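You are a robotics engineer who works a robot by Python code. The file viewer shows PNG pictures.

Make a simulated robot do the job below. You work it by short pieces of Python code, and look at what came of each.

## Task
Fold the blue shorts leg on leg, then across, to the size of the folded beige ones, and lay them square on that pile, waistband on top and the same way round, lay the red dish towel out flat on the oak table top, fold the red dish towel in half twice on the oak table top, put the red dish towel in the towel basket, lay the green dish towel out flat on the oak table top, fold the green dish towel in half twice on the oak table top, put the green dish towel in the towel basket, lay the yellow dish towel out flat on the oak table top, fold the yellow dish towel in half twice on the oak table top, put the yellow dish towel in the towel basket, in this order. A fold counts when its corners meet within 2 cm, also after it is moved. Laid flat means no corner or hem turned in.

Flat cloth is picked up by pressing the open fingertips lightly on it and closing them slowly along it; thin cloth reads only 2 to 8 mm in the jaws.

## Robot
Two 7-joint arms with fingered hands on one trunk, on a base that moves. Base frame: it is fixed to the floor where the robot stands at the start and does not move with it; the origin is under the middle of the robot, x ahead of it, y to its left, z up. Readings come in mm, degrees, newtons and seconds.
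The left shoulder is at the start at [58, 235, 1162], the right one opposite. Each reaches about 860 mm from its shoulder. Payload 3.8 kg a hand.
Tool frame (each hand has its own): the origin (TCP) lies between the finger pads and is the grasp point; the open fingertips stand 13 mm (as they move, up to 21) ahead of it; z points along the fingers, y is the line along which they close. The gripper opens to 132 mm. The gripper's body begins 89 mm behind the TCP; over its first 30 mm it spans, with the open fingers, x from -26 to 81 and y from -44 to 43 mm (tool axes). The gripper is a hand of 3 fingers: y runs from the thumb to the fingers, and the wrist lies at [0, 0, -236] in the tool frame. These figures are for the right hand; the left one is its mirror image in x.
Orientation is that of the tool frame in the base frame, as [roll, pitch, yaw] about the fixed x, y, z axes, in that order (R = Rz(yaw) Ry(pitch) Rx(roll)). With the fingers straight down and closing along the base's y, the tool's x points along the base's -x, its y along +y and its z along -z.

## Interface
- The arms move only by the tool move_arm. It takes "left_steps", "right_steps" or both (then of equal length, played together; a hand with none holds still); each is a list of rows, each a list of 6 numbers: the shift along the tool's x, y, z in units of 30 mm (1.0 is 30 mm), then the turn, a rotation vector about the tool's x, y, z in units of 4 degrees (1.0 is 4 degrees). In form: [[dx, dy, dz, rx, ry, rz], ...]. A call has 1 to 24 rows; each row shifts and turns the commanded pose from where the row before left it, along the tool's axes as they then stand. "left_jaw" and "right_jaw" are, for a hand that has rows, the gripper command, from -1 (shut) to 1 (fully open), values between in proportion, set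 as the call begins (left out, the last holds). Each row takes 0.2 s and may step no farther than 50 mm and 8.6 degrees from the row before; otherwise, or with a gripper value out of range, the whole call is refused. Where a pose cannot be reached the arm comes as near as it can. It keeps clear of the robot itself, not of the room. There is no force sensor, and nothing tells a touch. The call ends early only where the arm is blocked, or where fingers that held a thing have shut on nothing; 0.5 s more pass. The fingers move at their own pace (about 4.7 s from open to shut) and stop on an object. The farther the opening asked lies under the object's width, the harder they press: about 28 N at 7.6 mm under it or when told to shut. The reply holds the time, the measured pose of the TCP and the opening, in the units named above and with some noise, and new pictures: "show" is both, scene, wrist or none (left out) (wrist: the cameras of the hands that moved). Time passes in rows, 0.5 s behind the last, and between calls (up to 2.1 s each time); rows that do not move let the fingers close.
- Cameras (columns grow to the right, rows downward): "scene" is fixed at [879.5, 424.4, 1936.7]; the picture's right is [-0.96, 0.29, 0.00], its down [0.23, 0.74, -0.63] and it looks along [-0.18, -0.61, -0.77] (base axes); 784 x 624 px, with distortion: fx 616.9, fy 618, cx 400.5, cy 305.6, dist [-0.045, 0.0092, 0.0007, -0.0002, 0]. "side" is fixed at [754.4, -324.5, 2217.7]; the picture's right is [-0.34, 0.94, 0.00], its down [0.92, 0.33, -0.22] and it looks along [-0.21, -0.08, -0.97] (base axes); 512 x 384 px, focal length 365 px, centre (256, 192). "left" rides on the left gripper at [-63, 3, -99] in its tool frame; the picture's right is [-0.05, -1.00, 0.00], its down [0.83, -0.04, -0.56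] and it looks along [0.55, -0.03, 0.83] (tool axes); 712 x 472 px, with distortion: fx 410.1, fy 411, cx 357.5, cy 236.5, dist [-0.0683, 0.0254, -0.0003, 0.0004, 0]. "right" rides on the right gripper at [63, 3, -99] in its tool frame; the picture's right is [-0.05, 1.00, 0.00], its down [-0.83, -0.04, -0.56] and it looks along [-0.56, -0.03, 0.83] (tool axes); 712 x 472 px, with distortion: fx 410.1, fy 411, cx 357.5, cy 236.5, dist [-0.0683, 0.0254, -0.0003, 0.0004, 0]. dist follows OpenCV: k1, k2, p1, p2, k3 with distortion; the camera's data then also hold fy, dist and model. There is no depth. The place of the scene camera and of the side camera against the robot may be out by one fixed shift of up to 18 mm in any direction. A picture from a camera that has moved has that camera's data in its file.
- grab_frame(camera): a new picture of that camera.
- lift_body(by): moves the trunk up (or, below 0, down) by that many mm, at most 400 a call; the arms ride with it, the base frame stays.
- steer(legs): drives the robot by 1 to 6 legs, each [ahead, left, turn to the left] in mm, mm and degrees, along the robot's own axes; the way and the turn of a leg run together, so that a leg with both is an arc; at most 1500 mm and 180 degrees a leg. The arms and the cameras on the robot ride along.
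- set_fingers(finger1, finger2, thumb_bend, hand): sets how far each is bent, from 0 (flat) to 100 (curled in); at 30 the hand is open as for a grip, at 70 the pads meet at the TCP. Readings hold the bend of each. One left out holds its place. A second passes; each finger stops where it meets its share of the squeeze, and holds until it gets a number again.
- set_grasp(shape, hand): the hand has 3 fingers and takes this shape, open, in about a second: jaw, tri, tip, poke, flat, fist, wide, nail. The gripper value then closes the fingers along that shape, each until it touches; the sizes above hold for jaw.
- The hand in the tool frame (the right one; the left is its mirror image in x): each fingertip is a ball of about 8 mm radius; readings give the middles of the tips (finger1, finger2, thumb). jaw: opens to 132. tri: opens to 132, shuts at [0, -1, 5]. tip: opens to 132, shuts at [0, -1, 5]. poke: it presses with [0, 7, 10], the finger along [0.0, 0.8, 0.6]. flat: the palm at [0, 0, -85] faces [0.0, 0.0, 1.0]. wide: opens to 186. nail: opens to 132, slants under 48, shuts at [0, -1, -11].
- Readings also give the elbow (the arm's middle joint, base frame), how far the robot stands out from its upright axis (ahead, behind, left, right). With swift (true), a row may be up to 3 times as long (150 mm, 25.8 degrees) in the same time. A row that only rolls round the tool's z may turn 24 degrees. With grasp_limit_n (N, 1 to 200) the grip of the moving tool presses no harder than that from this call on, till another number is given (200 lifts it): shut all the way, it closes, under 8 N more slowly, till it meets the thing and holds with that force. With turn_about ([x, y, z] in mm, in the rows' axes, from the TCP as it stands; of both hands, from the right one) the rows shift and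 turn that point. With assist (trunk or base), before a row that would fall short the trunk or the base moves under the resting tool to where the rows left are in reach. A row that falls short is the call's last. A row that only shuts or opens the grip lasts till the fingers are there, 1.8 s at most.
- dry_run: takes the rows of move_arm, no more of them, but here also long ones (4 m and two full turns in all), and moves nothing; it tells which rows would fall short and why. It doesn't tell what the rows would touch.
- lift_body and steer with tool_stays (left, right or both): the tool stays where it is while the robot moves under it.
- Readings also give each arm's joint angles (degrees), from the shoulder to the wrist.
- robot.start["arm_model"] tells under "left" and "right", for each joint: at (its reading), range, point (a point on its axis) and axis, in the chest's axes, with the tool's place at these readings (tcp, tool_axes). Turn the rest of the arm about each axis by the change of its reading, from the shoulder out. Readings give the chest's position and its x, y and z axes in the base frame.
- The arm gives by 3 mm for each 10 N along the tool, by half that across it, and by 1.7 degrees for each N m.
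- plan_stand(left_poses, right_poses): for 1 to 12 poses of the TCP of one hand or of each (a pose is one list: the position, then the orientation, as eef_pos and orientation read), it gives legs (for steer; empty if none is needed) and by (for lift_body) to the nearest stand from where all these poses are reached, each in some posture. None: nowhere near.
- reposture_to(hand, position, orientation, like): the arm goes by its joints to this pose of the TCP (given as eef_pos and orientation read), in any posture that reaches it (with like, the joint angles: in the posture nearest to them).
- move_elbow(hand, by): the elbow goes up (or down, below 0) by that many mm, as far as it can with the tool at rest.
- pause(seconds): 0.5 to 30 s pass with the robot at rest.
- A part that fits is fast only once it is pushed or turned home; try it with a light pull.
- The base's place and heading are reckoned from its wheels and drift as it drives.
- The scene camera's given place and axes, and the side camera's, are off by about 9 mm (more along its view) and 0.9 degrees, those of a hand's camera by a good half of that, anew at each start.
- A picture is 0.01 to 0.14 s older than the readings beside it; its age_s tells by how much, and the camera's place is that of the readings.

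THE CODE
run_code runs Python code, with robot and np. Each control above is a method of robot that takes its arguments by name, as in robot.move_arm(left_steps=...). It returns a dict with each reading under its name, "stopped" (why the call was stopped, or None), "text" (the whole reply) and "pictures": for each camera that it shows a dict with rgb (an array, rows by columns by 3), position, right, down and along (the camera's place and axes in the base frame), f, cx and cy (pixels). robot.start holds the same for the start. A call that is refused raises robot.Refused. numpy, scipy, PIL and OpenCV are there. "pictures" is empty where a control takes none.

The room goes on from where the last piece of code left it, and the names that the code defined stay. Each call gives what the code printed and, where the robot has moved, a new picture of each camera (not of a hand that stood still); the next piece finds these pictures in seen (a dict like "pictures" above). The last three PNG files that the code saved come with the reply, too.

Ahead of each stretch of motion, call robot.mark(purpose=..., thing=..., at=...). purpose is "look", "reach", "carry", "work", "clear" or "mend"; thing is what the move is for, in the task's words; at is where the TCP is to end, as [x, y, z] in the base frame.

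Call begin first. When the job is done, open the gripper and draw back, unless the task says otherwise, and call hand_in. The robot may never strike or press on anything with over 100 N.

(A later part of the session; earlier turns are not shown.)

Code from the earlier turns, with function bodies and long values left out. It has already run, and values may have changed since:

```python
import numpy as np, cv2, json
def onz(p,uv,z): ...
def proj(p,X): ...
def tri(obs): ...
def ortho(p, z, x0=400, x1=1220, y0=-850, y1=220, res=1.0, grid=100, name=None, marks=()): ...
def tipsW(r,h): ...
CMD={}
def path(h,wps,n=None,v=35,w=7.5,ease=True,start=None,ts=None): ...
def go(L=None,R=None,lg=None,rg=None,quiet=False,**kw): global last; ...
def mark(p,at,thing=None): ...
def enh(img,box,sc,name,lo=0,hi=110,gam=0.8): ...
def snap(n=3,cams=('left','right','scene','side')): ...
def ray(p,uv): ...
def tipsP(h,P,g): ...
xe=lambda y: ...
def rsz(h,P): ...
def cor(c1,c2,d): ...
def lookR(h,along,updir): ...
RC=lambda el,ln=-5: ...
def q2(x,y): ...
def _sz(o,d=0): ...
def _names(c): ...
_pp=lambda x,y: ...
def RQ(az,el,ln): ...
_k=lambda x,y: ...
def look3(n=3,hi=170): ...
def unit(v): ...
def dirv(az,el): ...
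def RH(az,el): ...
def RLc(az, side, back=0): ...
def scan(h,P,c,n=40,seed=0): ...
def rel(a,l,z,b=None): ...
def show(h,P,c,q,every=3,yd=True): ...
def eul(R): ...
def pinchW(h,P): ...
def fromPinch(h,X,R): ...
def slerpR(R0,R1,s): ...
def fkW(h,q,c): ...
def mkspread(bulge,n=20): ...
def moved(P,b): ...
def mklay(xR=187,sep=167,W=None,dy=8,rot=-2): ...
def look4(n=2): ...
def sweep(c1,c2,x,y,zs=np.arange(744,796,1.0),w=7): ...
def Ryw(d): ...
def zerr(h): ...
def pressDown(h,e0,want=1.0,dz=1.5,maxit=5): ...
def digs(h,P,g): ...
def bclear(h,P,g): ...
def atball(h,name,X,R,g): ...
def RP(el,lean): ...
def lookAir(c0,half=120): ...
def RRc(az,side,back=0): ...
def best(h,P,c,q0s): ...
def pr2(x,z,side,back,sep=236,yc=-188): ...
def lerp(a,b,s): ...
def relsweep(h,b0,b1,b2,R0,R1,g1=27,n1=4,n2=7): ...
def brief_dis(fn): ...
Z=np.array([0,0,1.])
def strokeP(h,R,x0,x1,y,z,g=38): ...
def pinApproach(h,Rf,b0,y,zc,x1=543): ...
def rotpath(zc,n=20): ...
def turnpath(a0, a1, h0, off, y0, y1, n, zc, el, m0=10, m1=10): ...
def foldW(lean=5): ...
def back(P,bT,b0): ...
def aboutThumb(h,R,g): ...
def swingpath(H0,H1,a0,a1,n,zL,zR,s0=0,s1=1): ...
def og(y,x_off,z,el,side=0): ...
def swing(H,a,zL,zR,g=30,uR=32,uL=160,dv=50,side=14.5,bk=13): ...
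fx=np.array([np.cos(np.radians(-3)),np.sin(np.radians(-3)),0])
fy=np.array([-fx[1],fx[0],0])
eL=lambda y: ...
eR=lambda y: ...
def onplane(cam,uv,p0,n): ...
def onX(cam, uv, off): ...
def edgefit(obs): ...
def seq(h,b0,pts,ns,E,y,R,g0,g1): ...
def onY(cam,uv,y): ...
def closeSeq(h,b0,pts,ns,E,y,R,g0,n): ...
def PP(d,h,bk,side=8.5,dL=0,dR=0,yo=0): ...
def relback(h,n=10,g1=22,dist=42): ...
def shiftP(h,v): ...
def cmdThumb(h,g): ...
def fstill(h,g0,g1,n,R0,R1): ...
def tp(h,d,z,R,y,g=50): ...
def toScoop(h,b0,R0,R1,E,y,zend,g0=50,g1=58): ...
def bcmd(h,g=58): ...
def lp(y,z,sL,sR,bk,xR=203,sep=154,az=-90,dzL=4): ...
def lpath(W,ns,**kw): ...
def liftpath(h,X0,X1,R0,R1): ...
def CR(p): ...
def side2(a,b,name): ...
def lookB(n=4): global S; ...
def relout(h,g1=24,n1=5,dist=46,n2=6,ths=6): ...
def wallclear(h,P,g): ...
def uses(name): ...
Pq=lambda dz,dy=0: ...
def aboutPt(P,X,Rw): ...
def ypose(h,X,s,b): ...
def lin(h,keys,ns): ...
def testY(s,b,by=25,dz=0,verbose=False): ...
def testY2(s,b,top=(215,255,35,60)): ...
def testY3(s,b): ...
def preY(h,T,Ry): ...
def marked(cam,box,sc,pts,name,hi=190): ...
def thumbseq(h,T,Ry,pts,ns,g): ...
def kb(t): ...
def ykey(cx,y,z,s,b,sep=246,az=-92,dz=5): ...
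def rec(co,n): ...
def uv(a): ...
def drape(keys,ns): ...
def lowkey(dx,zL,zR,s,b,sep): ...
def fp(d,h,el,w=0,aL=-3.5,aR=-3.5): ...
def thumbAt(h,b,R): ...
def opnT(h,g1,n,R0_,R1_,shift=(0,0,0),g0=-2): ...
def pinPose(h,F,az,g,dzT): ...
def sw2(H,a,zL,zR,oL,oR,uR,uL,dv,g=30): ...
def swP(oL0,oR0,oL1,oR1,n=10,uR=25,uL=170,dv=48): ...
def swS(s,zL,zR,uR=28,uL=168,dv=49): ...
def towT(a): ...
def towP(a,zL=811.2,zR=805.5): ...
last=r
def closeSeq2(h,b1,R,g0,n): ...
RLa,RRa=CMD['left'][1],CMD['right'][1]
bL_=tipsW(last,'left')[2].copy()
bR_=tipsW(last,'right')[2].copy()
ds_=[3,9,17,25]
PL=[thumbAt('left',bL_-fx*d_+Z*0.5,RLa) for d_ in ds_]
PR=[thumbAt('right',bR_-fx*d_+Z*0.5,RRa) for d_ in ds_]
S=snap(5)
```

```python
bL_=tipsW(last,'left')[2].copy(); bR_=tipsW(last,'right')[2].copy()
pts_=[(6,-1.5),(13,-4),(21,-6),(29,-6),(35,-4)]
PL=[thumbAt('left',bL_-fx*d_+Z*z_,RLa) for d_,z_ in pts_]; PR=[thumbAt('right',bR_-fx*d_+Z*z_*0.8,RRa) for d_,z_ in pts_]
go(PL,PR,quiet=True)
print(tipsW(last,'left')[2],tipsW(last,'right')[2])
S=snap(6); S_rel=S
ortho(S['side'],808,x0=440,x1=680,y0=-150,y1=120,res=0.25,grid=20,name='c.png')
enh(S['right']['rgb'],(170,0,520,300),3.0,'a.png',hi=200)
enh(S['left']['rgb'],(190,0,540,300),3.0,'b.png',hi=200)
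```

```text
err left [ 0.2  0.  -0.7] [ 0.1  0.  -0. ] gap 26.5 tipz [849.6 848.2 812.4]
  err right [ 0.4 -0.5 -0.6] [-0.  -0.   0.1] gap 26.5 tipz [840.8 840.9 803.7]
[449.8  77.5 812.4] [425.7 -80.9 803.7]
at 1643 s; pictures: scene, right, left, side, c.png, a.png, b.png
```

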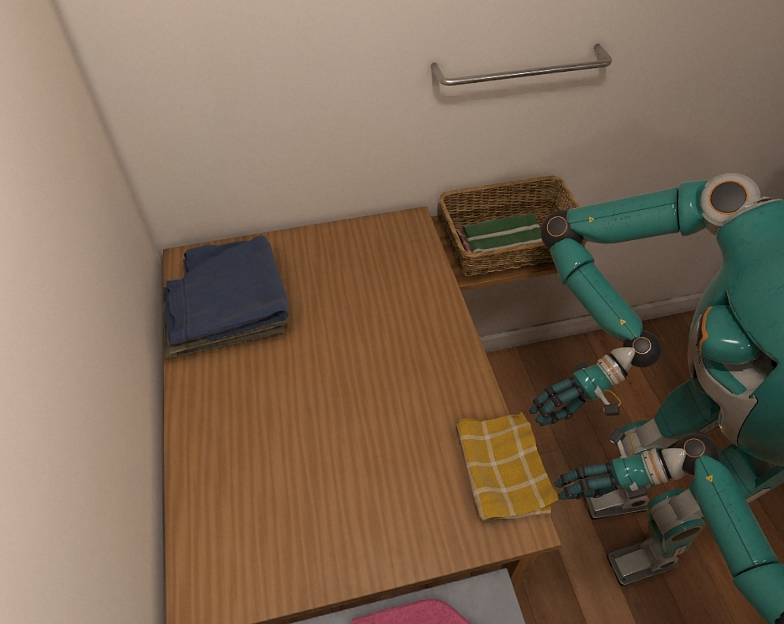

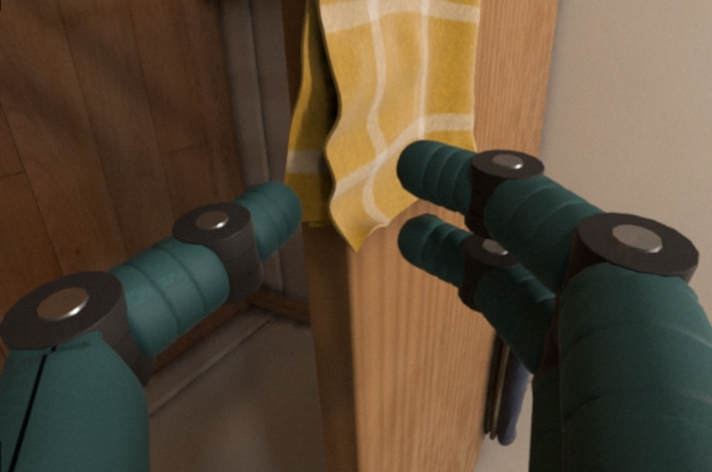

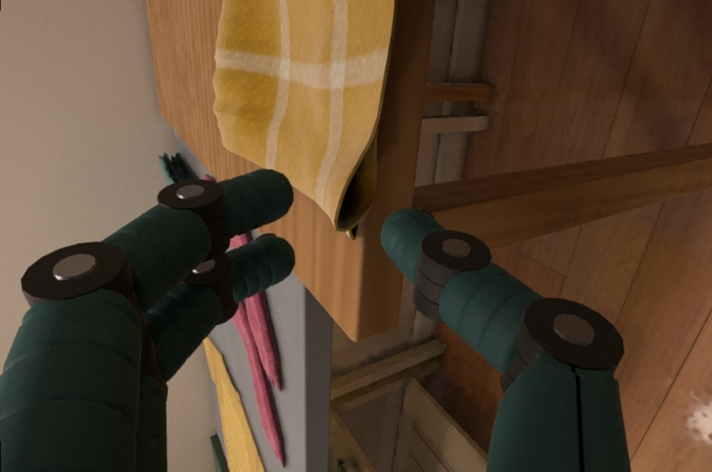

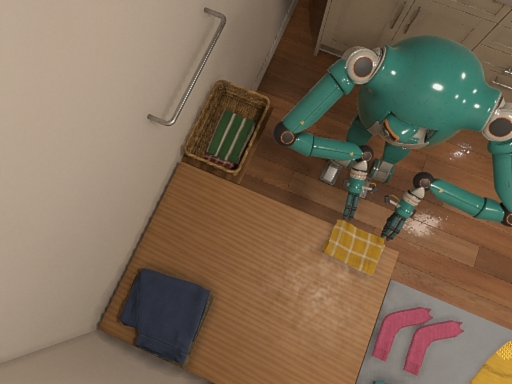

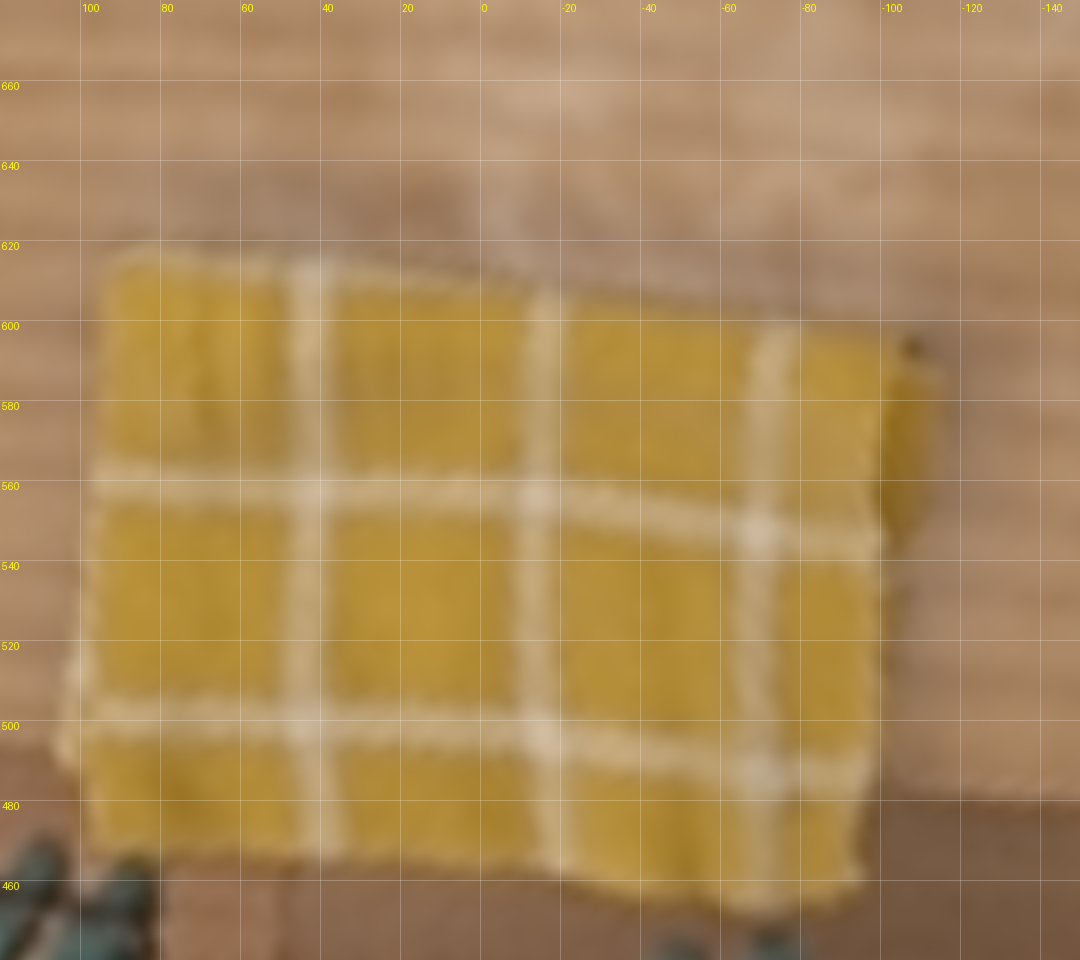

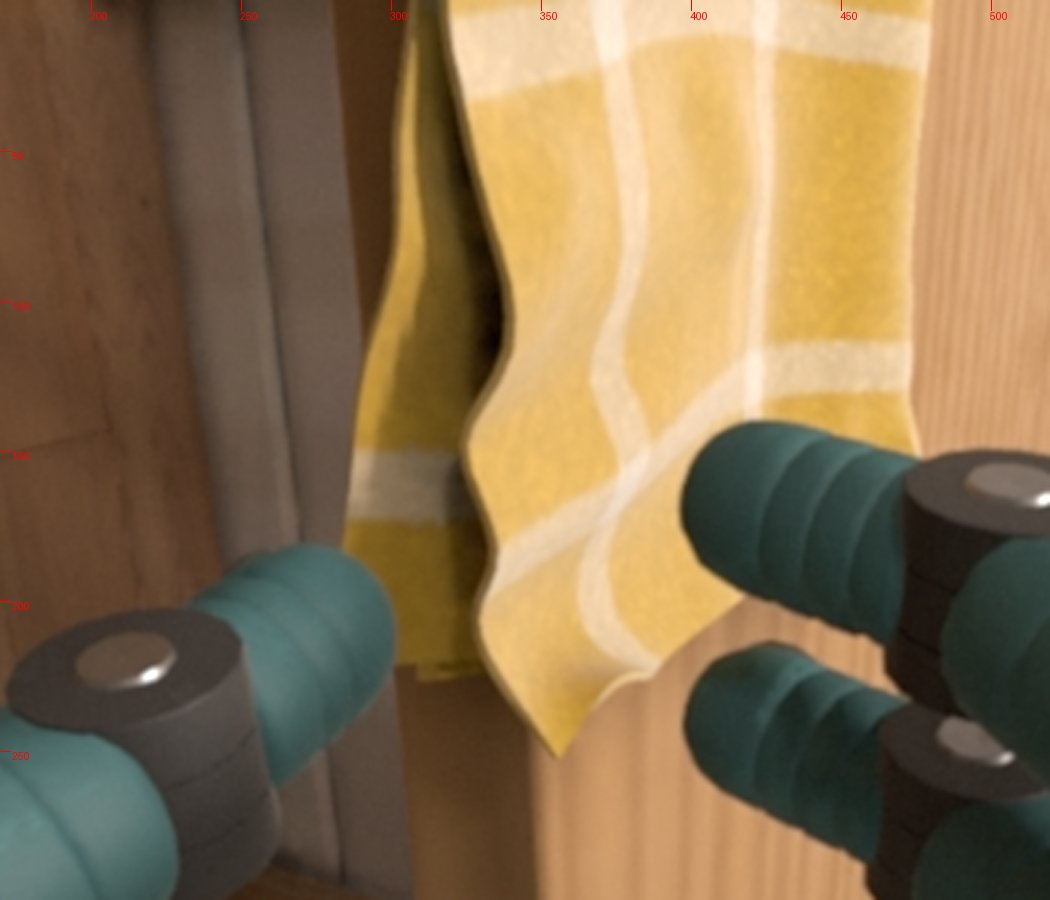

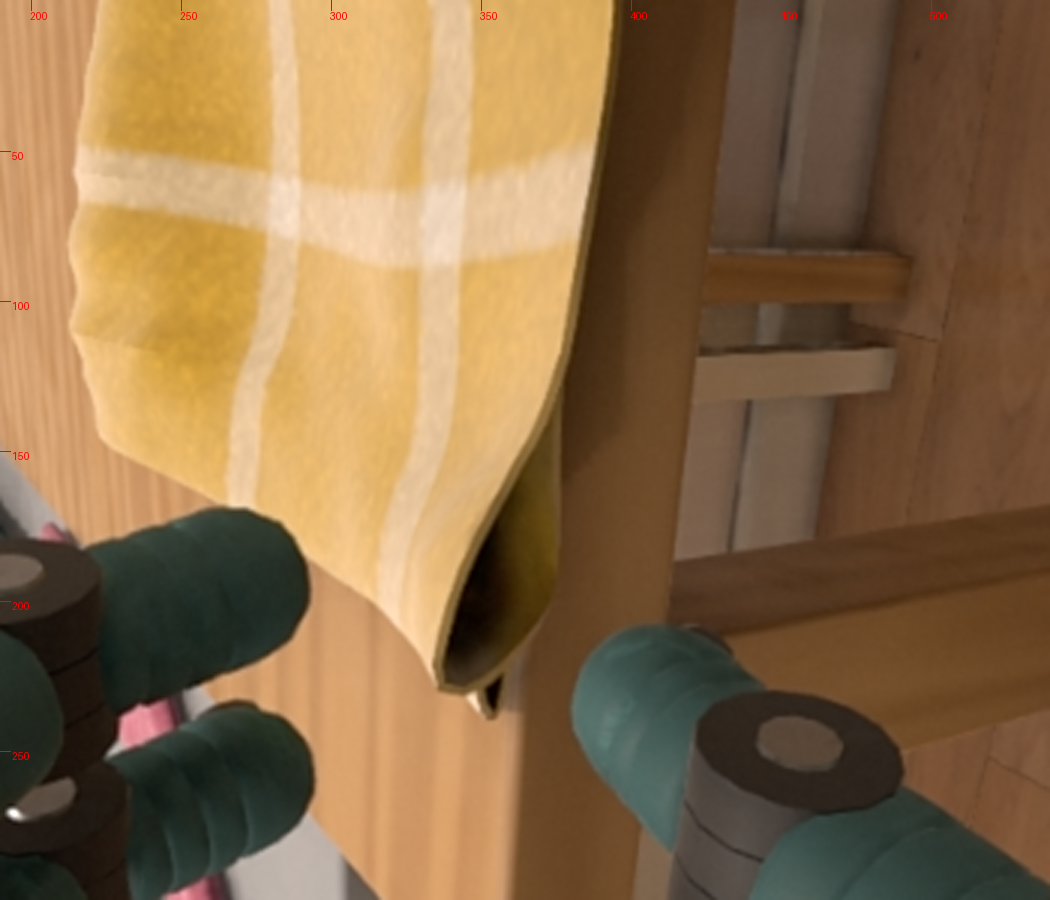

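```python
S=snap(12); S_rel=S
print(proj(S['scene'],[480,95,805]),proj(S['side'],[480,95,805]))
enh(S['scene']['rgb'],(525,480,575,530),18,'a.png',hi=190)
enh(S['left']['rgb'],(300,160,400,260),9,'b.png',hi=190)
enh(S['scene']['rgb'],(495,395,555,455),15,'c.png',hi=190)
```

```text
[551.7 505. ] [382.4 241.4]
at 1643 s; pictures: a.png, b.png, c.png
```

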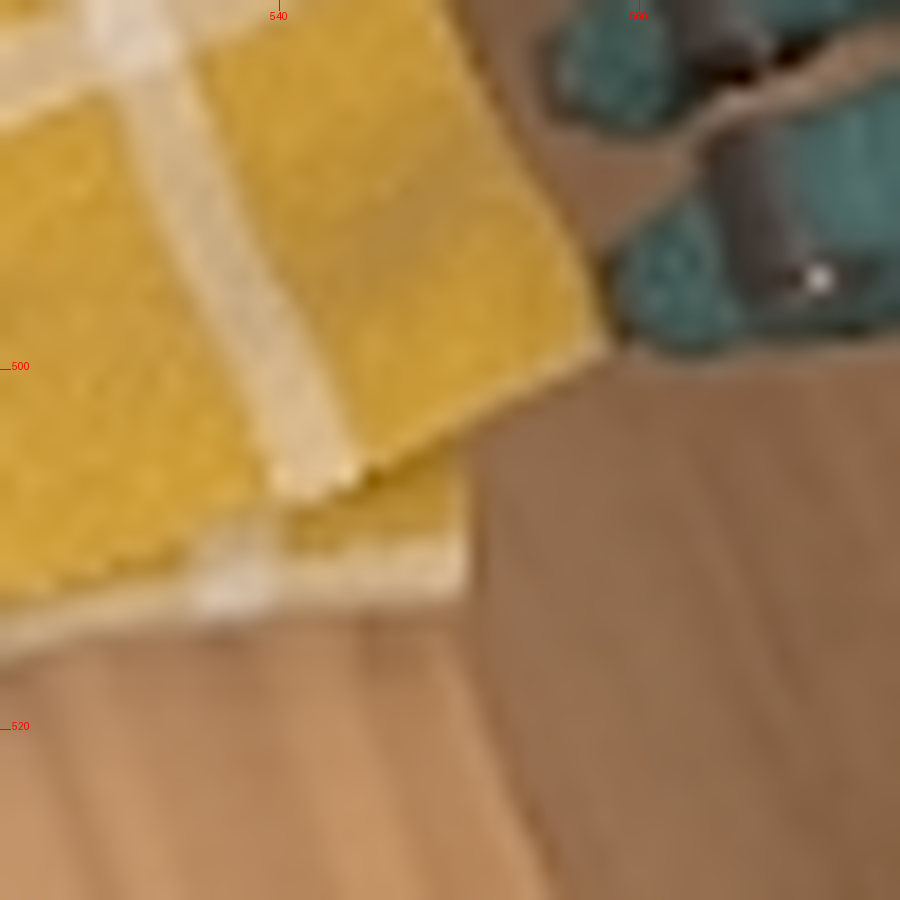

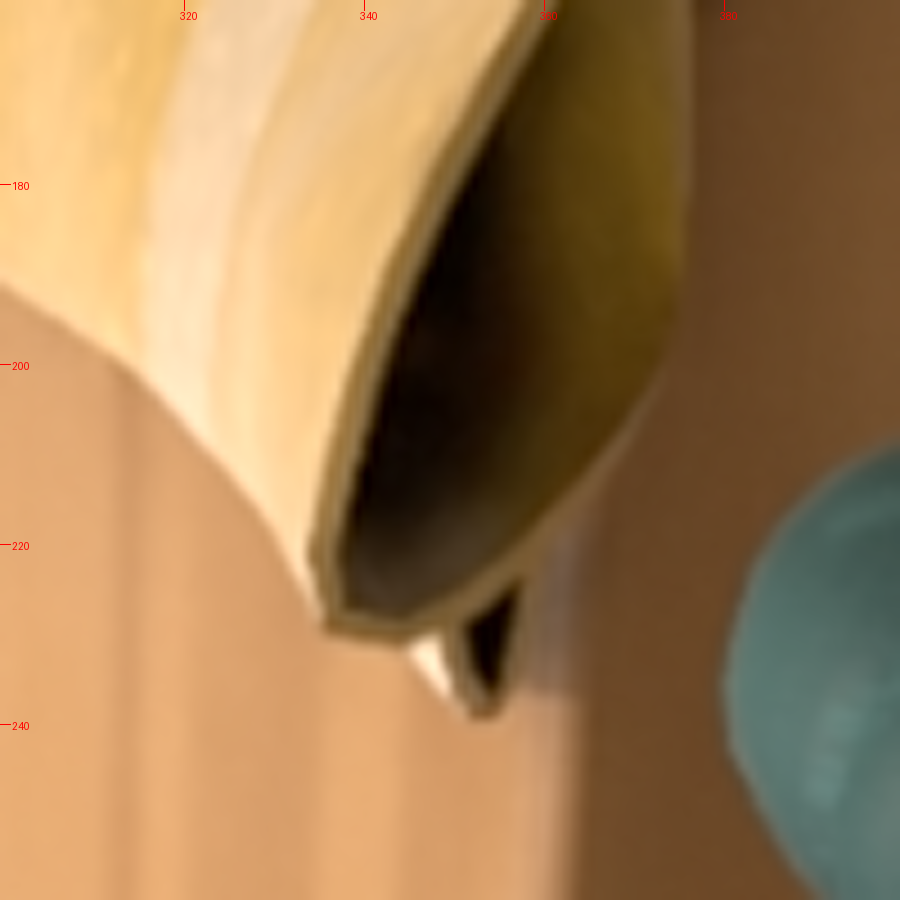

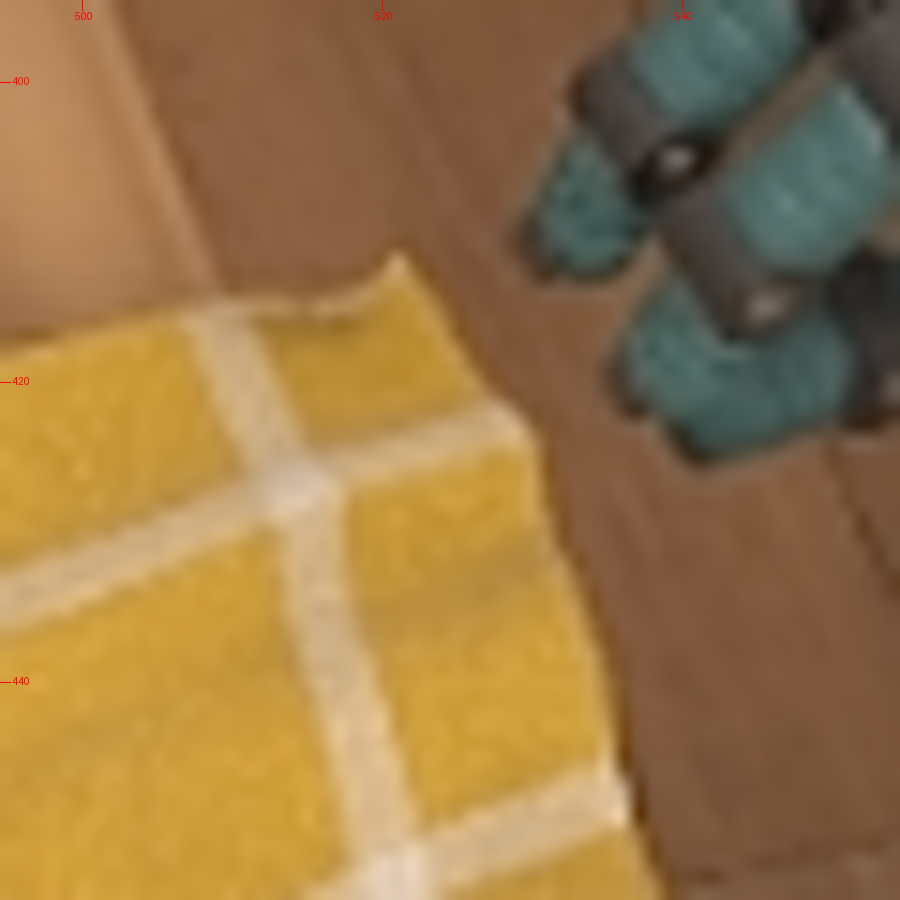

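```python
a_,e1=tri([(S['scene'],(550.3,512.3)),(S['left'],(353,238))]); b_,e2=tri([(S['scene'],(558.2,498.7)),(S['left'],(338,229))])
print(a_,e1,b_,e2,b_-a_,np.linalg.norm(b_-a_))
c_,e3=tri([(S['scene'],(521.2,412)),(S['right'],(355.5,251))]); print(c_,e3)
for z_ in (775,780,785,790): print(z_,onz(S['right'],(296,221),z_),onz(S['right'],(308,226),z_))
# finger registration in scene
print(tipsW(last,'left'),proj(S['scene'],tipsW(last,'left')),proj(S['scene'],tipsW(last,'right')))
```

```text
[491.7 100.9 805.4] [6.838842471085102, 6.83884247108496] [472.6  86.8 823. ] [6.611797640275351, 6.611797640275446] [-19.1 -14.1  17.6] 29.536425751165094
[ 456.8 -104.   809.4] [3.145663464169156, 3.145663464169229]
775 [ 466.9 -106.2  775. ] [ 474.2 -111.9  775. ]
780 [ 461.3 -102.8  780. ] [ 468.3 -108.2  780. ]
785 [455.8 -99.4 785. ] [ 462.4 -104.6  785. ]
790 [450.2 -96.  790. ] [ 456.5 -100.9  790. ]
[[470.6  64.2 849.6]
 [474.7  86.4 848.2]
 [449.8  77.5 812.4]] [[554.1 478.8]
 [557.1 490.8]
 [563.2 490.3]] [[535.1 415.7]
 [529.4 405.9]
 [539.1 417.6]]
at 1643 s; pictures: none, as the robot has not moved
```

```python
def onXp(c,uv_,x):
    v=ray(c,uv_)[0]; p=c['position']; return p+v*(x-p[0])/v[0]
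for uv_ in [(338,229),(345,229),(360,218),(375,198),(376,160),(376,130),(385,80),(350,180),(362,155)]:
    print(uv_,onXp(S['left'],uv_,472))
```

```text
(338, 229) [472.   79.3 825.6]
(345, 229) [472.   79.8 822.9]
(360, 218) [472.   76.8 817. ]
(375, 198) [472.   70.5 811.2]
(376, 160) [472.   57.3 811.5]
(376, 130) [472.   47.5 811.9]
(385, 80) [472.   32.2 809.3]
(350, 180) [472.   63.  821.3]
(362, 155) [472.   55.2 817. ]
at 1643 s; pictures: none, as the robot has not moved
```

```python
for off_ in [(0,0),(3,4),(5.5,4.2)]:
    o_=np.array(off_)
    a_,e1=tri([(S['scene'],np.array((550.3,512.3))-o_),(S['left'],(353,238))]); b_,e2=tri([(S['scene'],np.array((558.2,498.7))-o_),(S['left'],(338,229))])
    print(off_,a_,np.round(e1,1),b_,np.round(e2,1),b_-a_)
print(onz(S['left'],(353,238),803),onz(S['left'],(353,238),805))
print(onz(S['left'],(363,245),799.5), xe(100)+6.5)
T_=tipsW(last,'left'); enh(S['scene']['rgb'],(535,465,595,525),15,'a.png',hi=190)
```

```text
(0, 0) [491.7 100.9 805.4] [6.8 6.8] [472.6  86.8 823. ] [6.6 6.6] [-19.1 -14.1  17.6]
(3, 4) [492.4  96.5 806.6] [2.6 2.6] [473.3  82.4 824.1] [2.3 2.3] [-19.1 -14.1  17.5]
(5.5, 4.2) [495.5  96.  805.4] [0.8 0.8] [476.5  81.9 822.9] [0.6 0.6] [-19.  -14.1  17.6]
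[500.   97.3 803. ] [496.6  95.7 805. ]
[497.2 100.3 799.5] 496.2
at 1643 s; pictures: a.png
```

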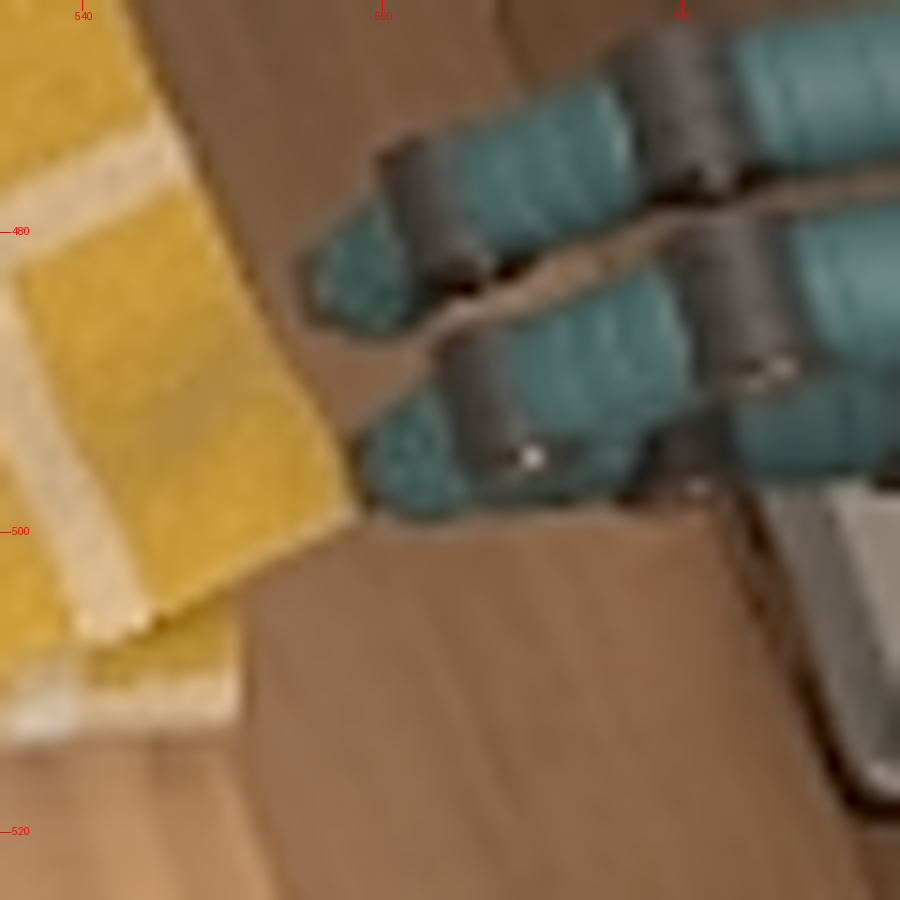

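```python
E_=xe(69)+6.5
PL=seq('left',tipsW(last,'left')[2],[(-34,800),(-22,795),(-14,797),(-12,808),(-8,816),(-3,818)],[2,2,1,2,1,1],E_,69,RLa,26.5,38)
print(rsz('left',PL)); print(np.round([tipsP('left',p,38)[0] for p in PL]))
mark('mend',PL[-1][0])
go(PL,None,lg=38)
print(tipsW(last,'left'))
S=snap(5,('left','scene','side'))
enh(S['left']['rgb'],(200,20,560,330),2.8,'b.png',hi=200)
ortho(S['side'],808,x0=440,x1=680,y0=-150,y1=120,res=0.25,grid=20,name='c.png')
```

```text
([8, 9, 7, 7, 8, 6, 6, 9, 5], [0.0, 0.0, 0.0, 0.0, 0.0, 0.0, 0.0, 0.0, 0.0])
[[478.  60. 851.]
 [485.  56. 847.]
 [492.  56. 845.]
 [498.  56. 843.]
 [506.  56. 845.]
 [507.  56. 850.]
 [508.  56. 856.]
 [512.  56. 864.]
 [517.  56. 866.]]
t 1645.5 stopped None base [-7.5, 2.7, -5.0] chest [6.3, 1.6, 1147.4] trunk [-443.0, 39.0]
  left [501.7, 69.7, 843.2] [119.8, 4.1, 79.6] gap 37.8 q [ 60.  52. -73. 128.  -7. -80.  94.] el [296. 412. 999.]
  right [433.1, -81.6, 824.5] [119.7, -4.2, 94.5] gap 26.5 q [ 70.  42. -91. 129. -10. -90. 105.] el [ 269. -396. 1002.]
  err left [ 0.4  0.5 -0.7] [ 0.1  0.  -0. ] gap 37.8 tipz [865.5 863.1 816.6]
[[517.7  56.  865.5]
 [521.1  79.3 863.1]
 [490.9  69.7 816.6]]
at 1645 s; pictures: scene, left, side, b.png, c.png
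```

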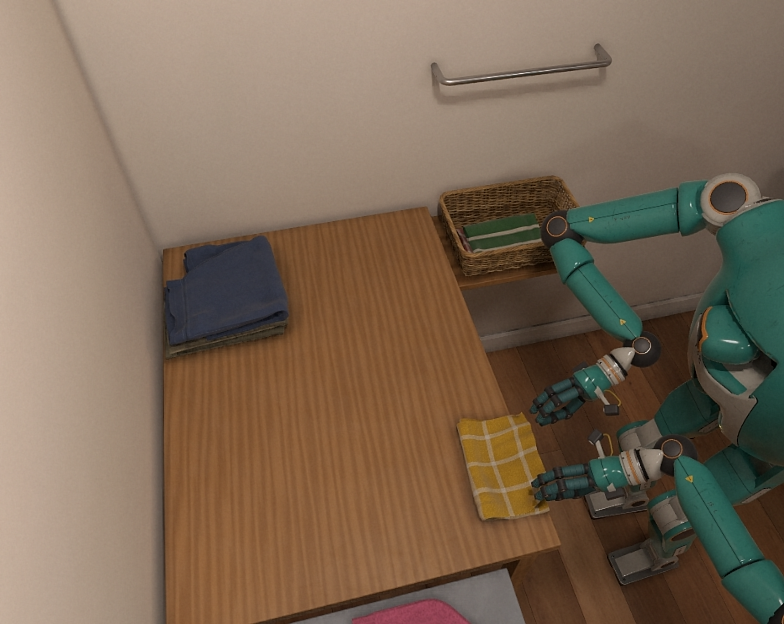

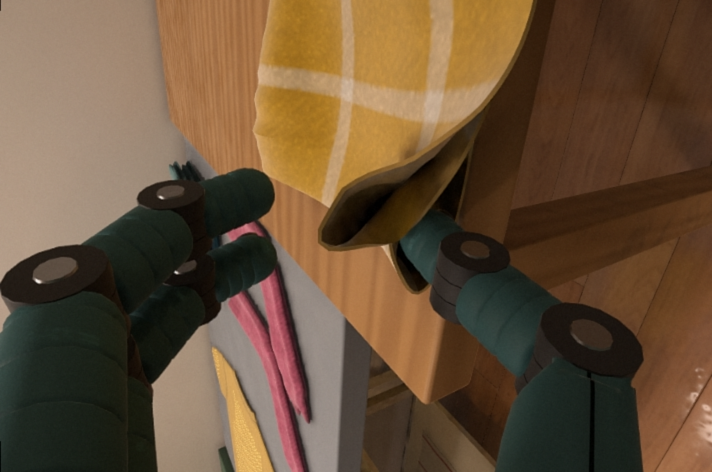

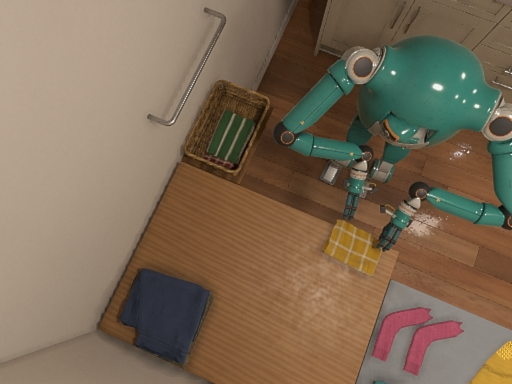

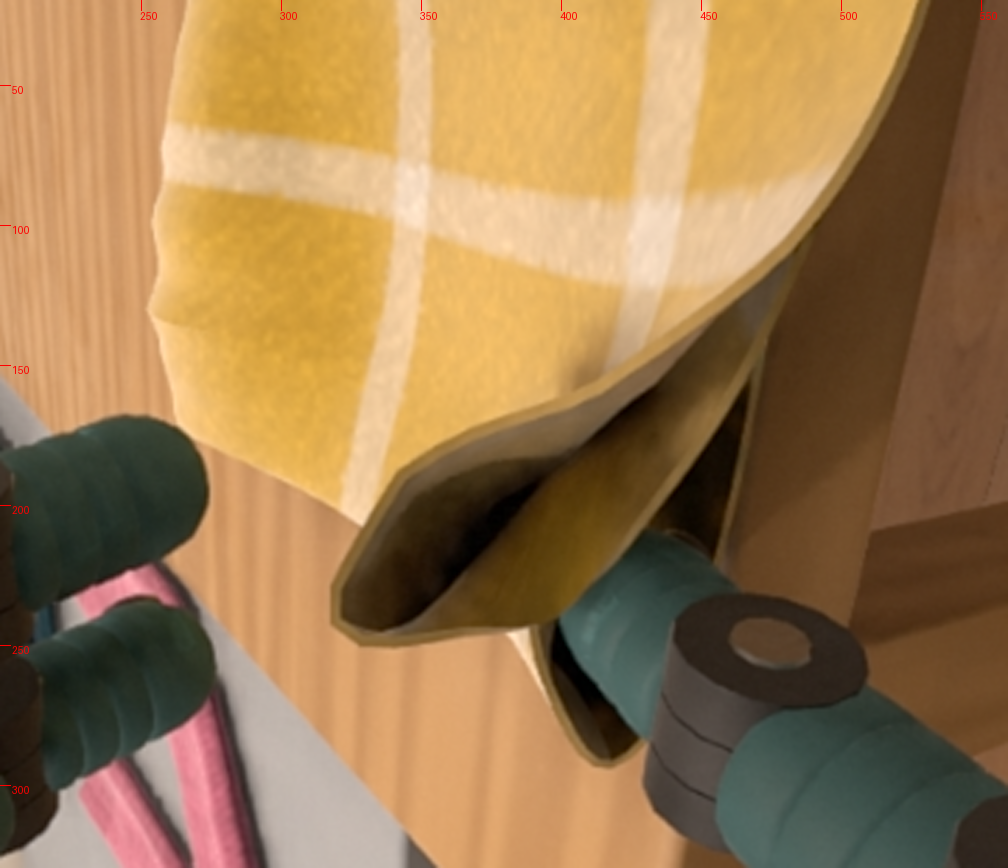

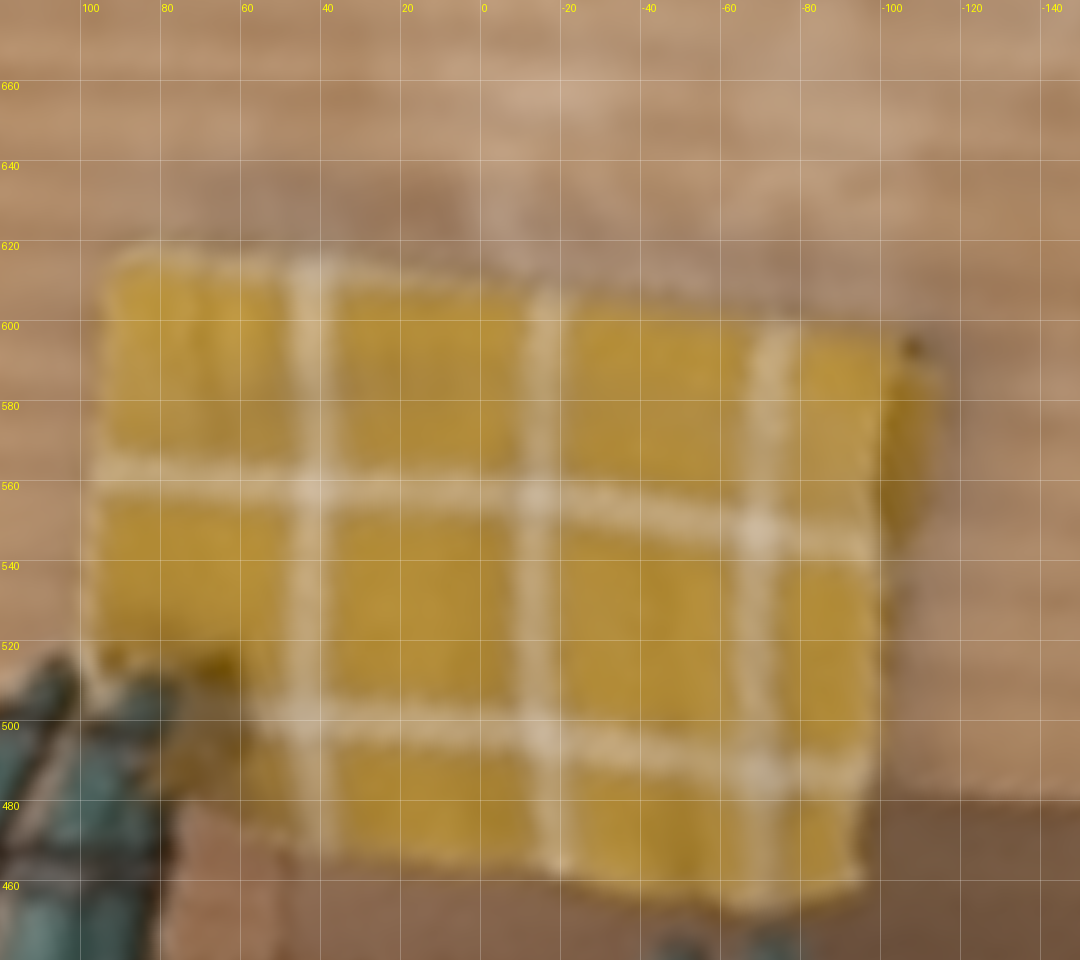

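```python
PL=closeSeq2('left',np.array([499,69.5,817.5]),RLa,38,9)
go(PL,None,lg=-8)
print(tipsW(last,'left'),last['left_fingertips'])
S=snap(5,('left','scene','side'))
enh(S['left']['rgb'],(200,20,560,330),2.8,'b.png',hi=200)
ortho(S['side'],808,x0=440,x1=680,y0=-150,y1=120,res=0.25,grid=20,name='c.png')
```

```text
t 1647.7 stopped None base [-7.5, 2.7, -5.0] chest [6.4, 1.6, 1147.2] trunk [-443.0, 39.0]
  left [498.5, 69.8, 824.6] [119.8, 4.1, 79.6] gap 0.0 q [ 58.  52. -75. 127. -10. -79.  95.] el [292. 410. 991.]
  right [433.1, -81.6, 824.6] [119.7, -4.2, 94.5] gap 26.5 q [ 70.  42. -91. 129. -10. -91. 105.] el [ 269. -396. 1002.]
  err left [ 0.3 -0.4 -0.6] [ 0.1  0.  -0. ] gap 0.0 tipz [830.3 826.6 815.5]
[[505.5  57.2 830.3]
 [510.3  79.8 826.6]
 [498.4  69.5 815.5]] [[-11.5, 8.8, 5.5], [11.8, 7.4, 7.1], [0.3, -7.9, 4.5]]
at 1648 s; pictures: scene, left, side, b.png, c.png
```

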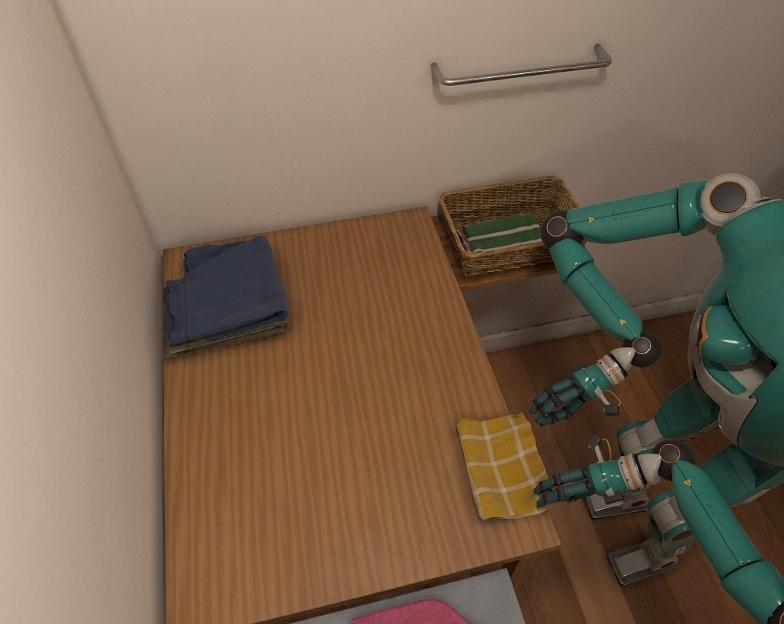

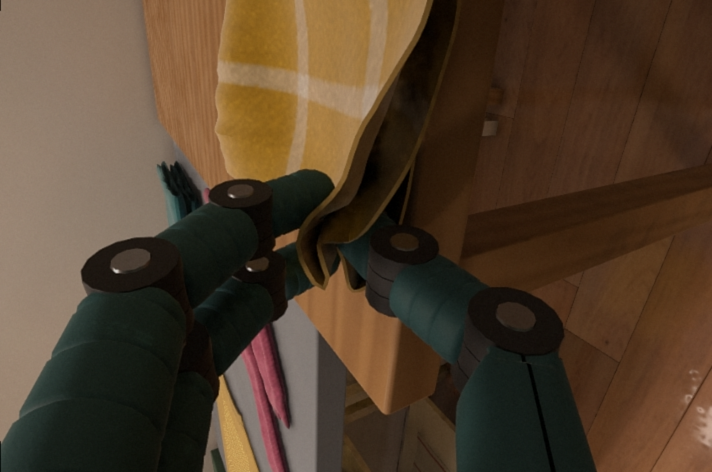

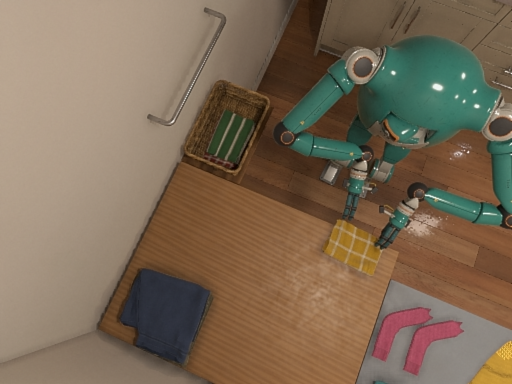

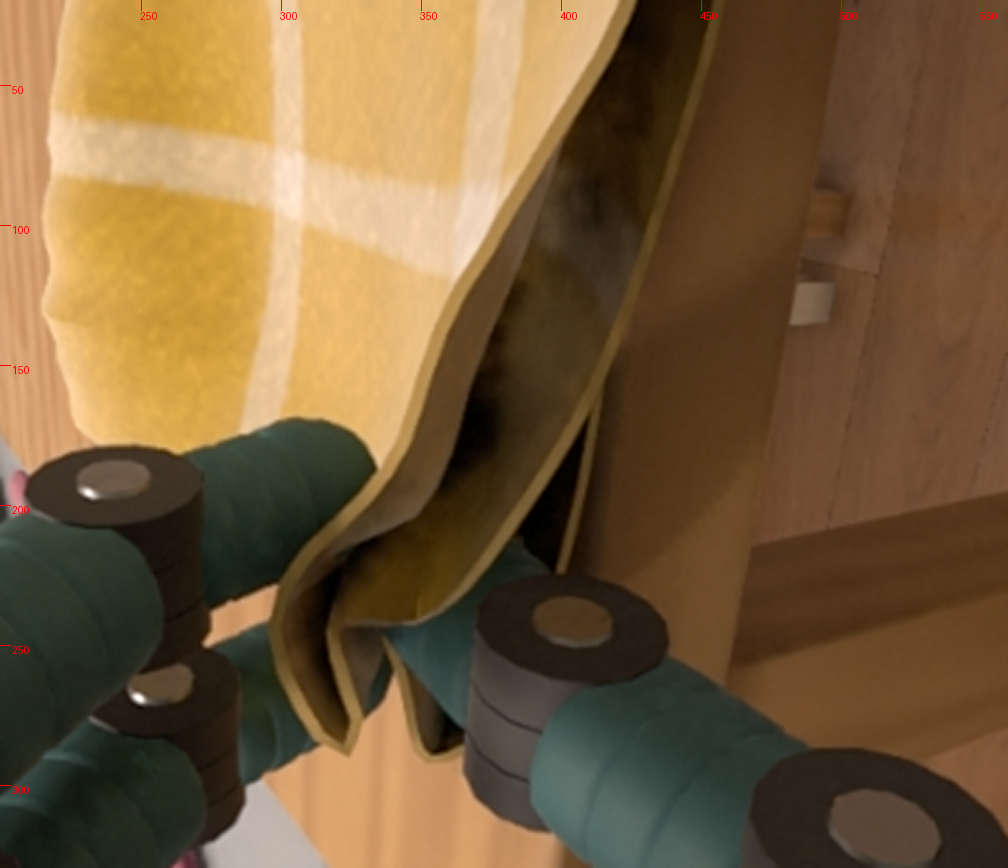

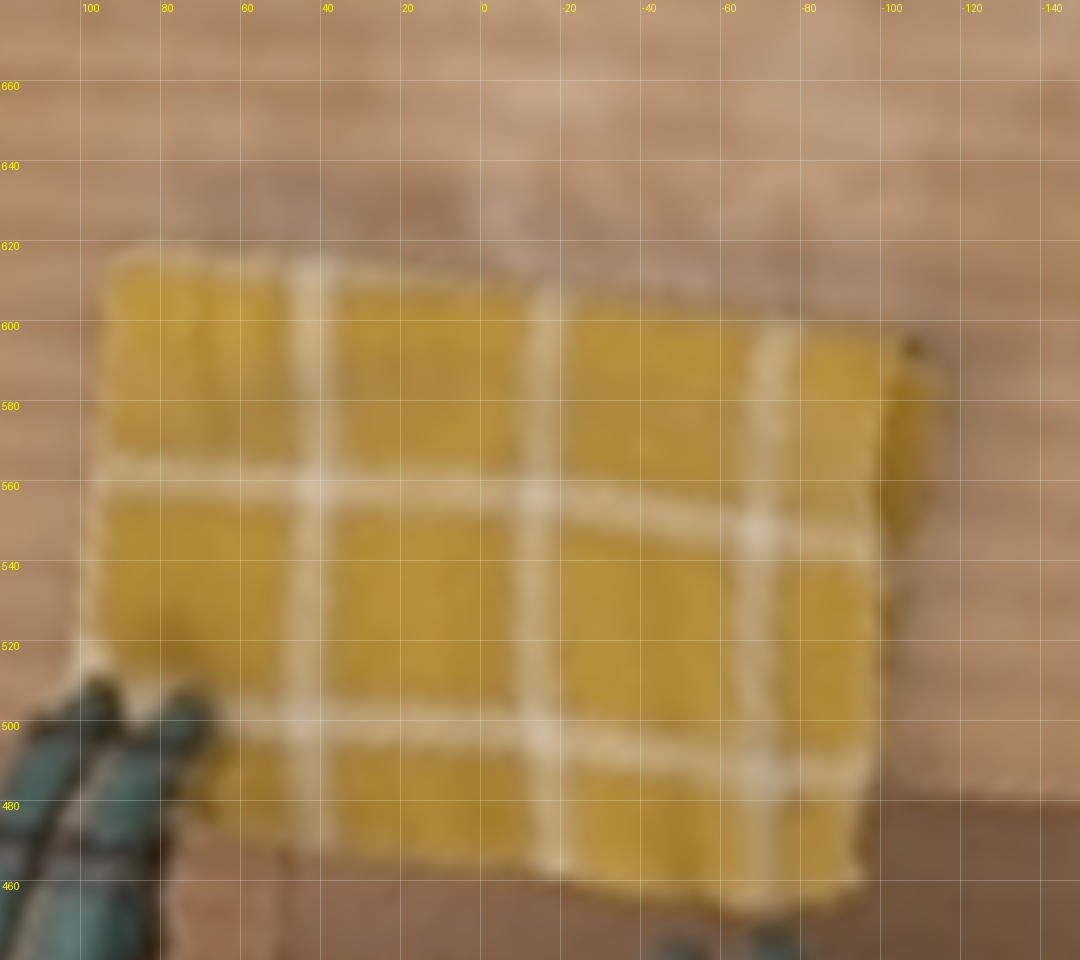

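```python
X0_=pinchW('left',CMD['left']).copy(); print(X0_)
def LP_(dx,dy,dz,bk=60): return fromPinch('left',X0_+fx*dx+fy*dy+Z*dz,RLc(-3,8.5,bk))
PL=[CMD['left']]+path('left',[LP_(10,2,14,58),LP_(26,3,28,54),LP_(38,3,35,51)],n=7)
print(rsz('left',PL))
go(PL,None,quiet=True)
print(last['left_fingertips'])
S=snap(5,('left','scene','side'))
enh(S['left']['rgb'],(200,20,560,330),2.8,'b.png',hi=200)
ortho(S['side'],808,x0=440,x1=680,y0=-150,y1=120,res=0.25,grid=20,name='c.png')
ortho(S['scene'],808,x0=440,x1=680,y0=-150,y1=120,res=0.25,grid=20,name='a.png')
```

```text
[501.7  69.3 821.5]
([0, 5, 9, 9, 9, 9, 9, 4], [0.0, 0.5, 1.0, 1.3, 1.6, 1.7, 1.9, 0.9])
  err left [ 0.1  0.1 -0. ] [-0.1  0.1 -0.2] gap 0.0 tipz [863.  860.4 854.2]
[[-12.3, 5.6, 5.1], [11.9, 5.9, 6.0], [-0.1, -5.3, 3.9]]
at 1650 s; pictures: scene, left, side, b.png, c.png, a.png
```

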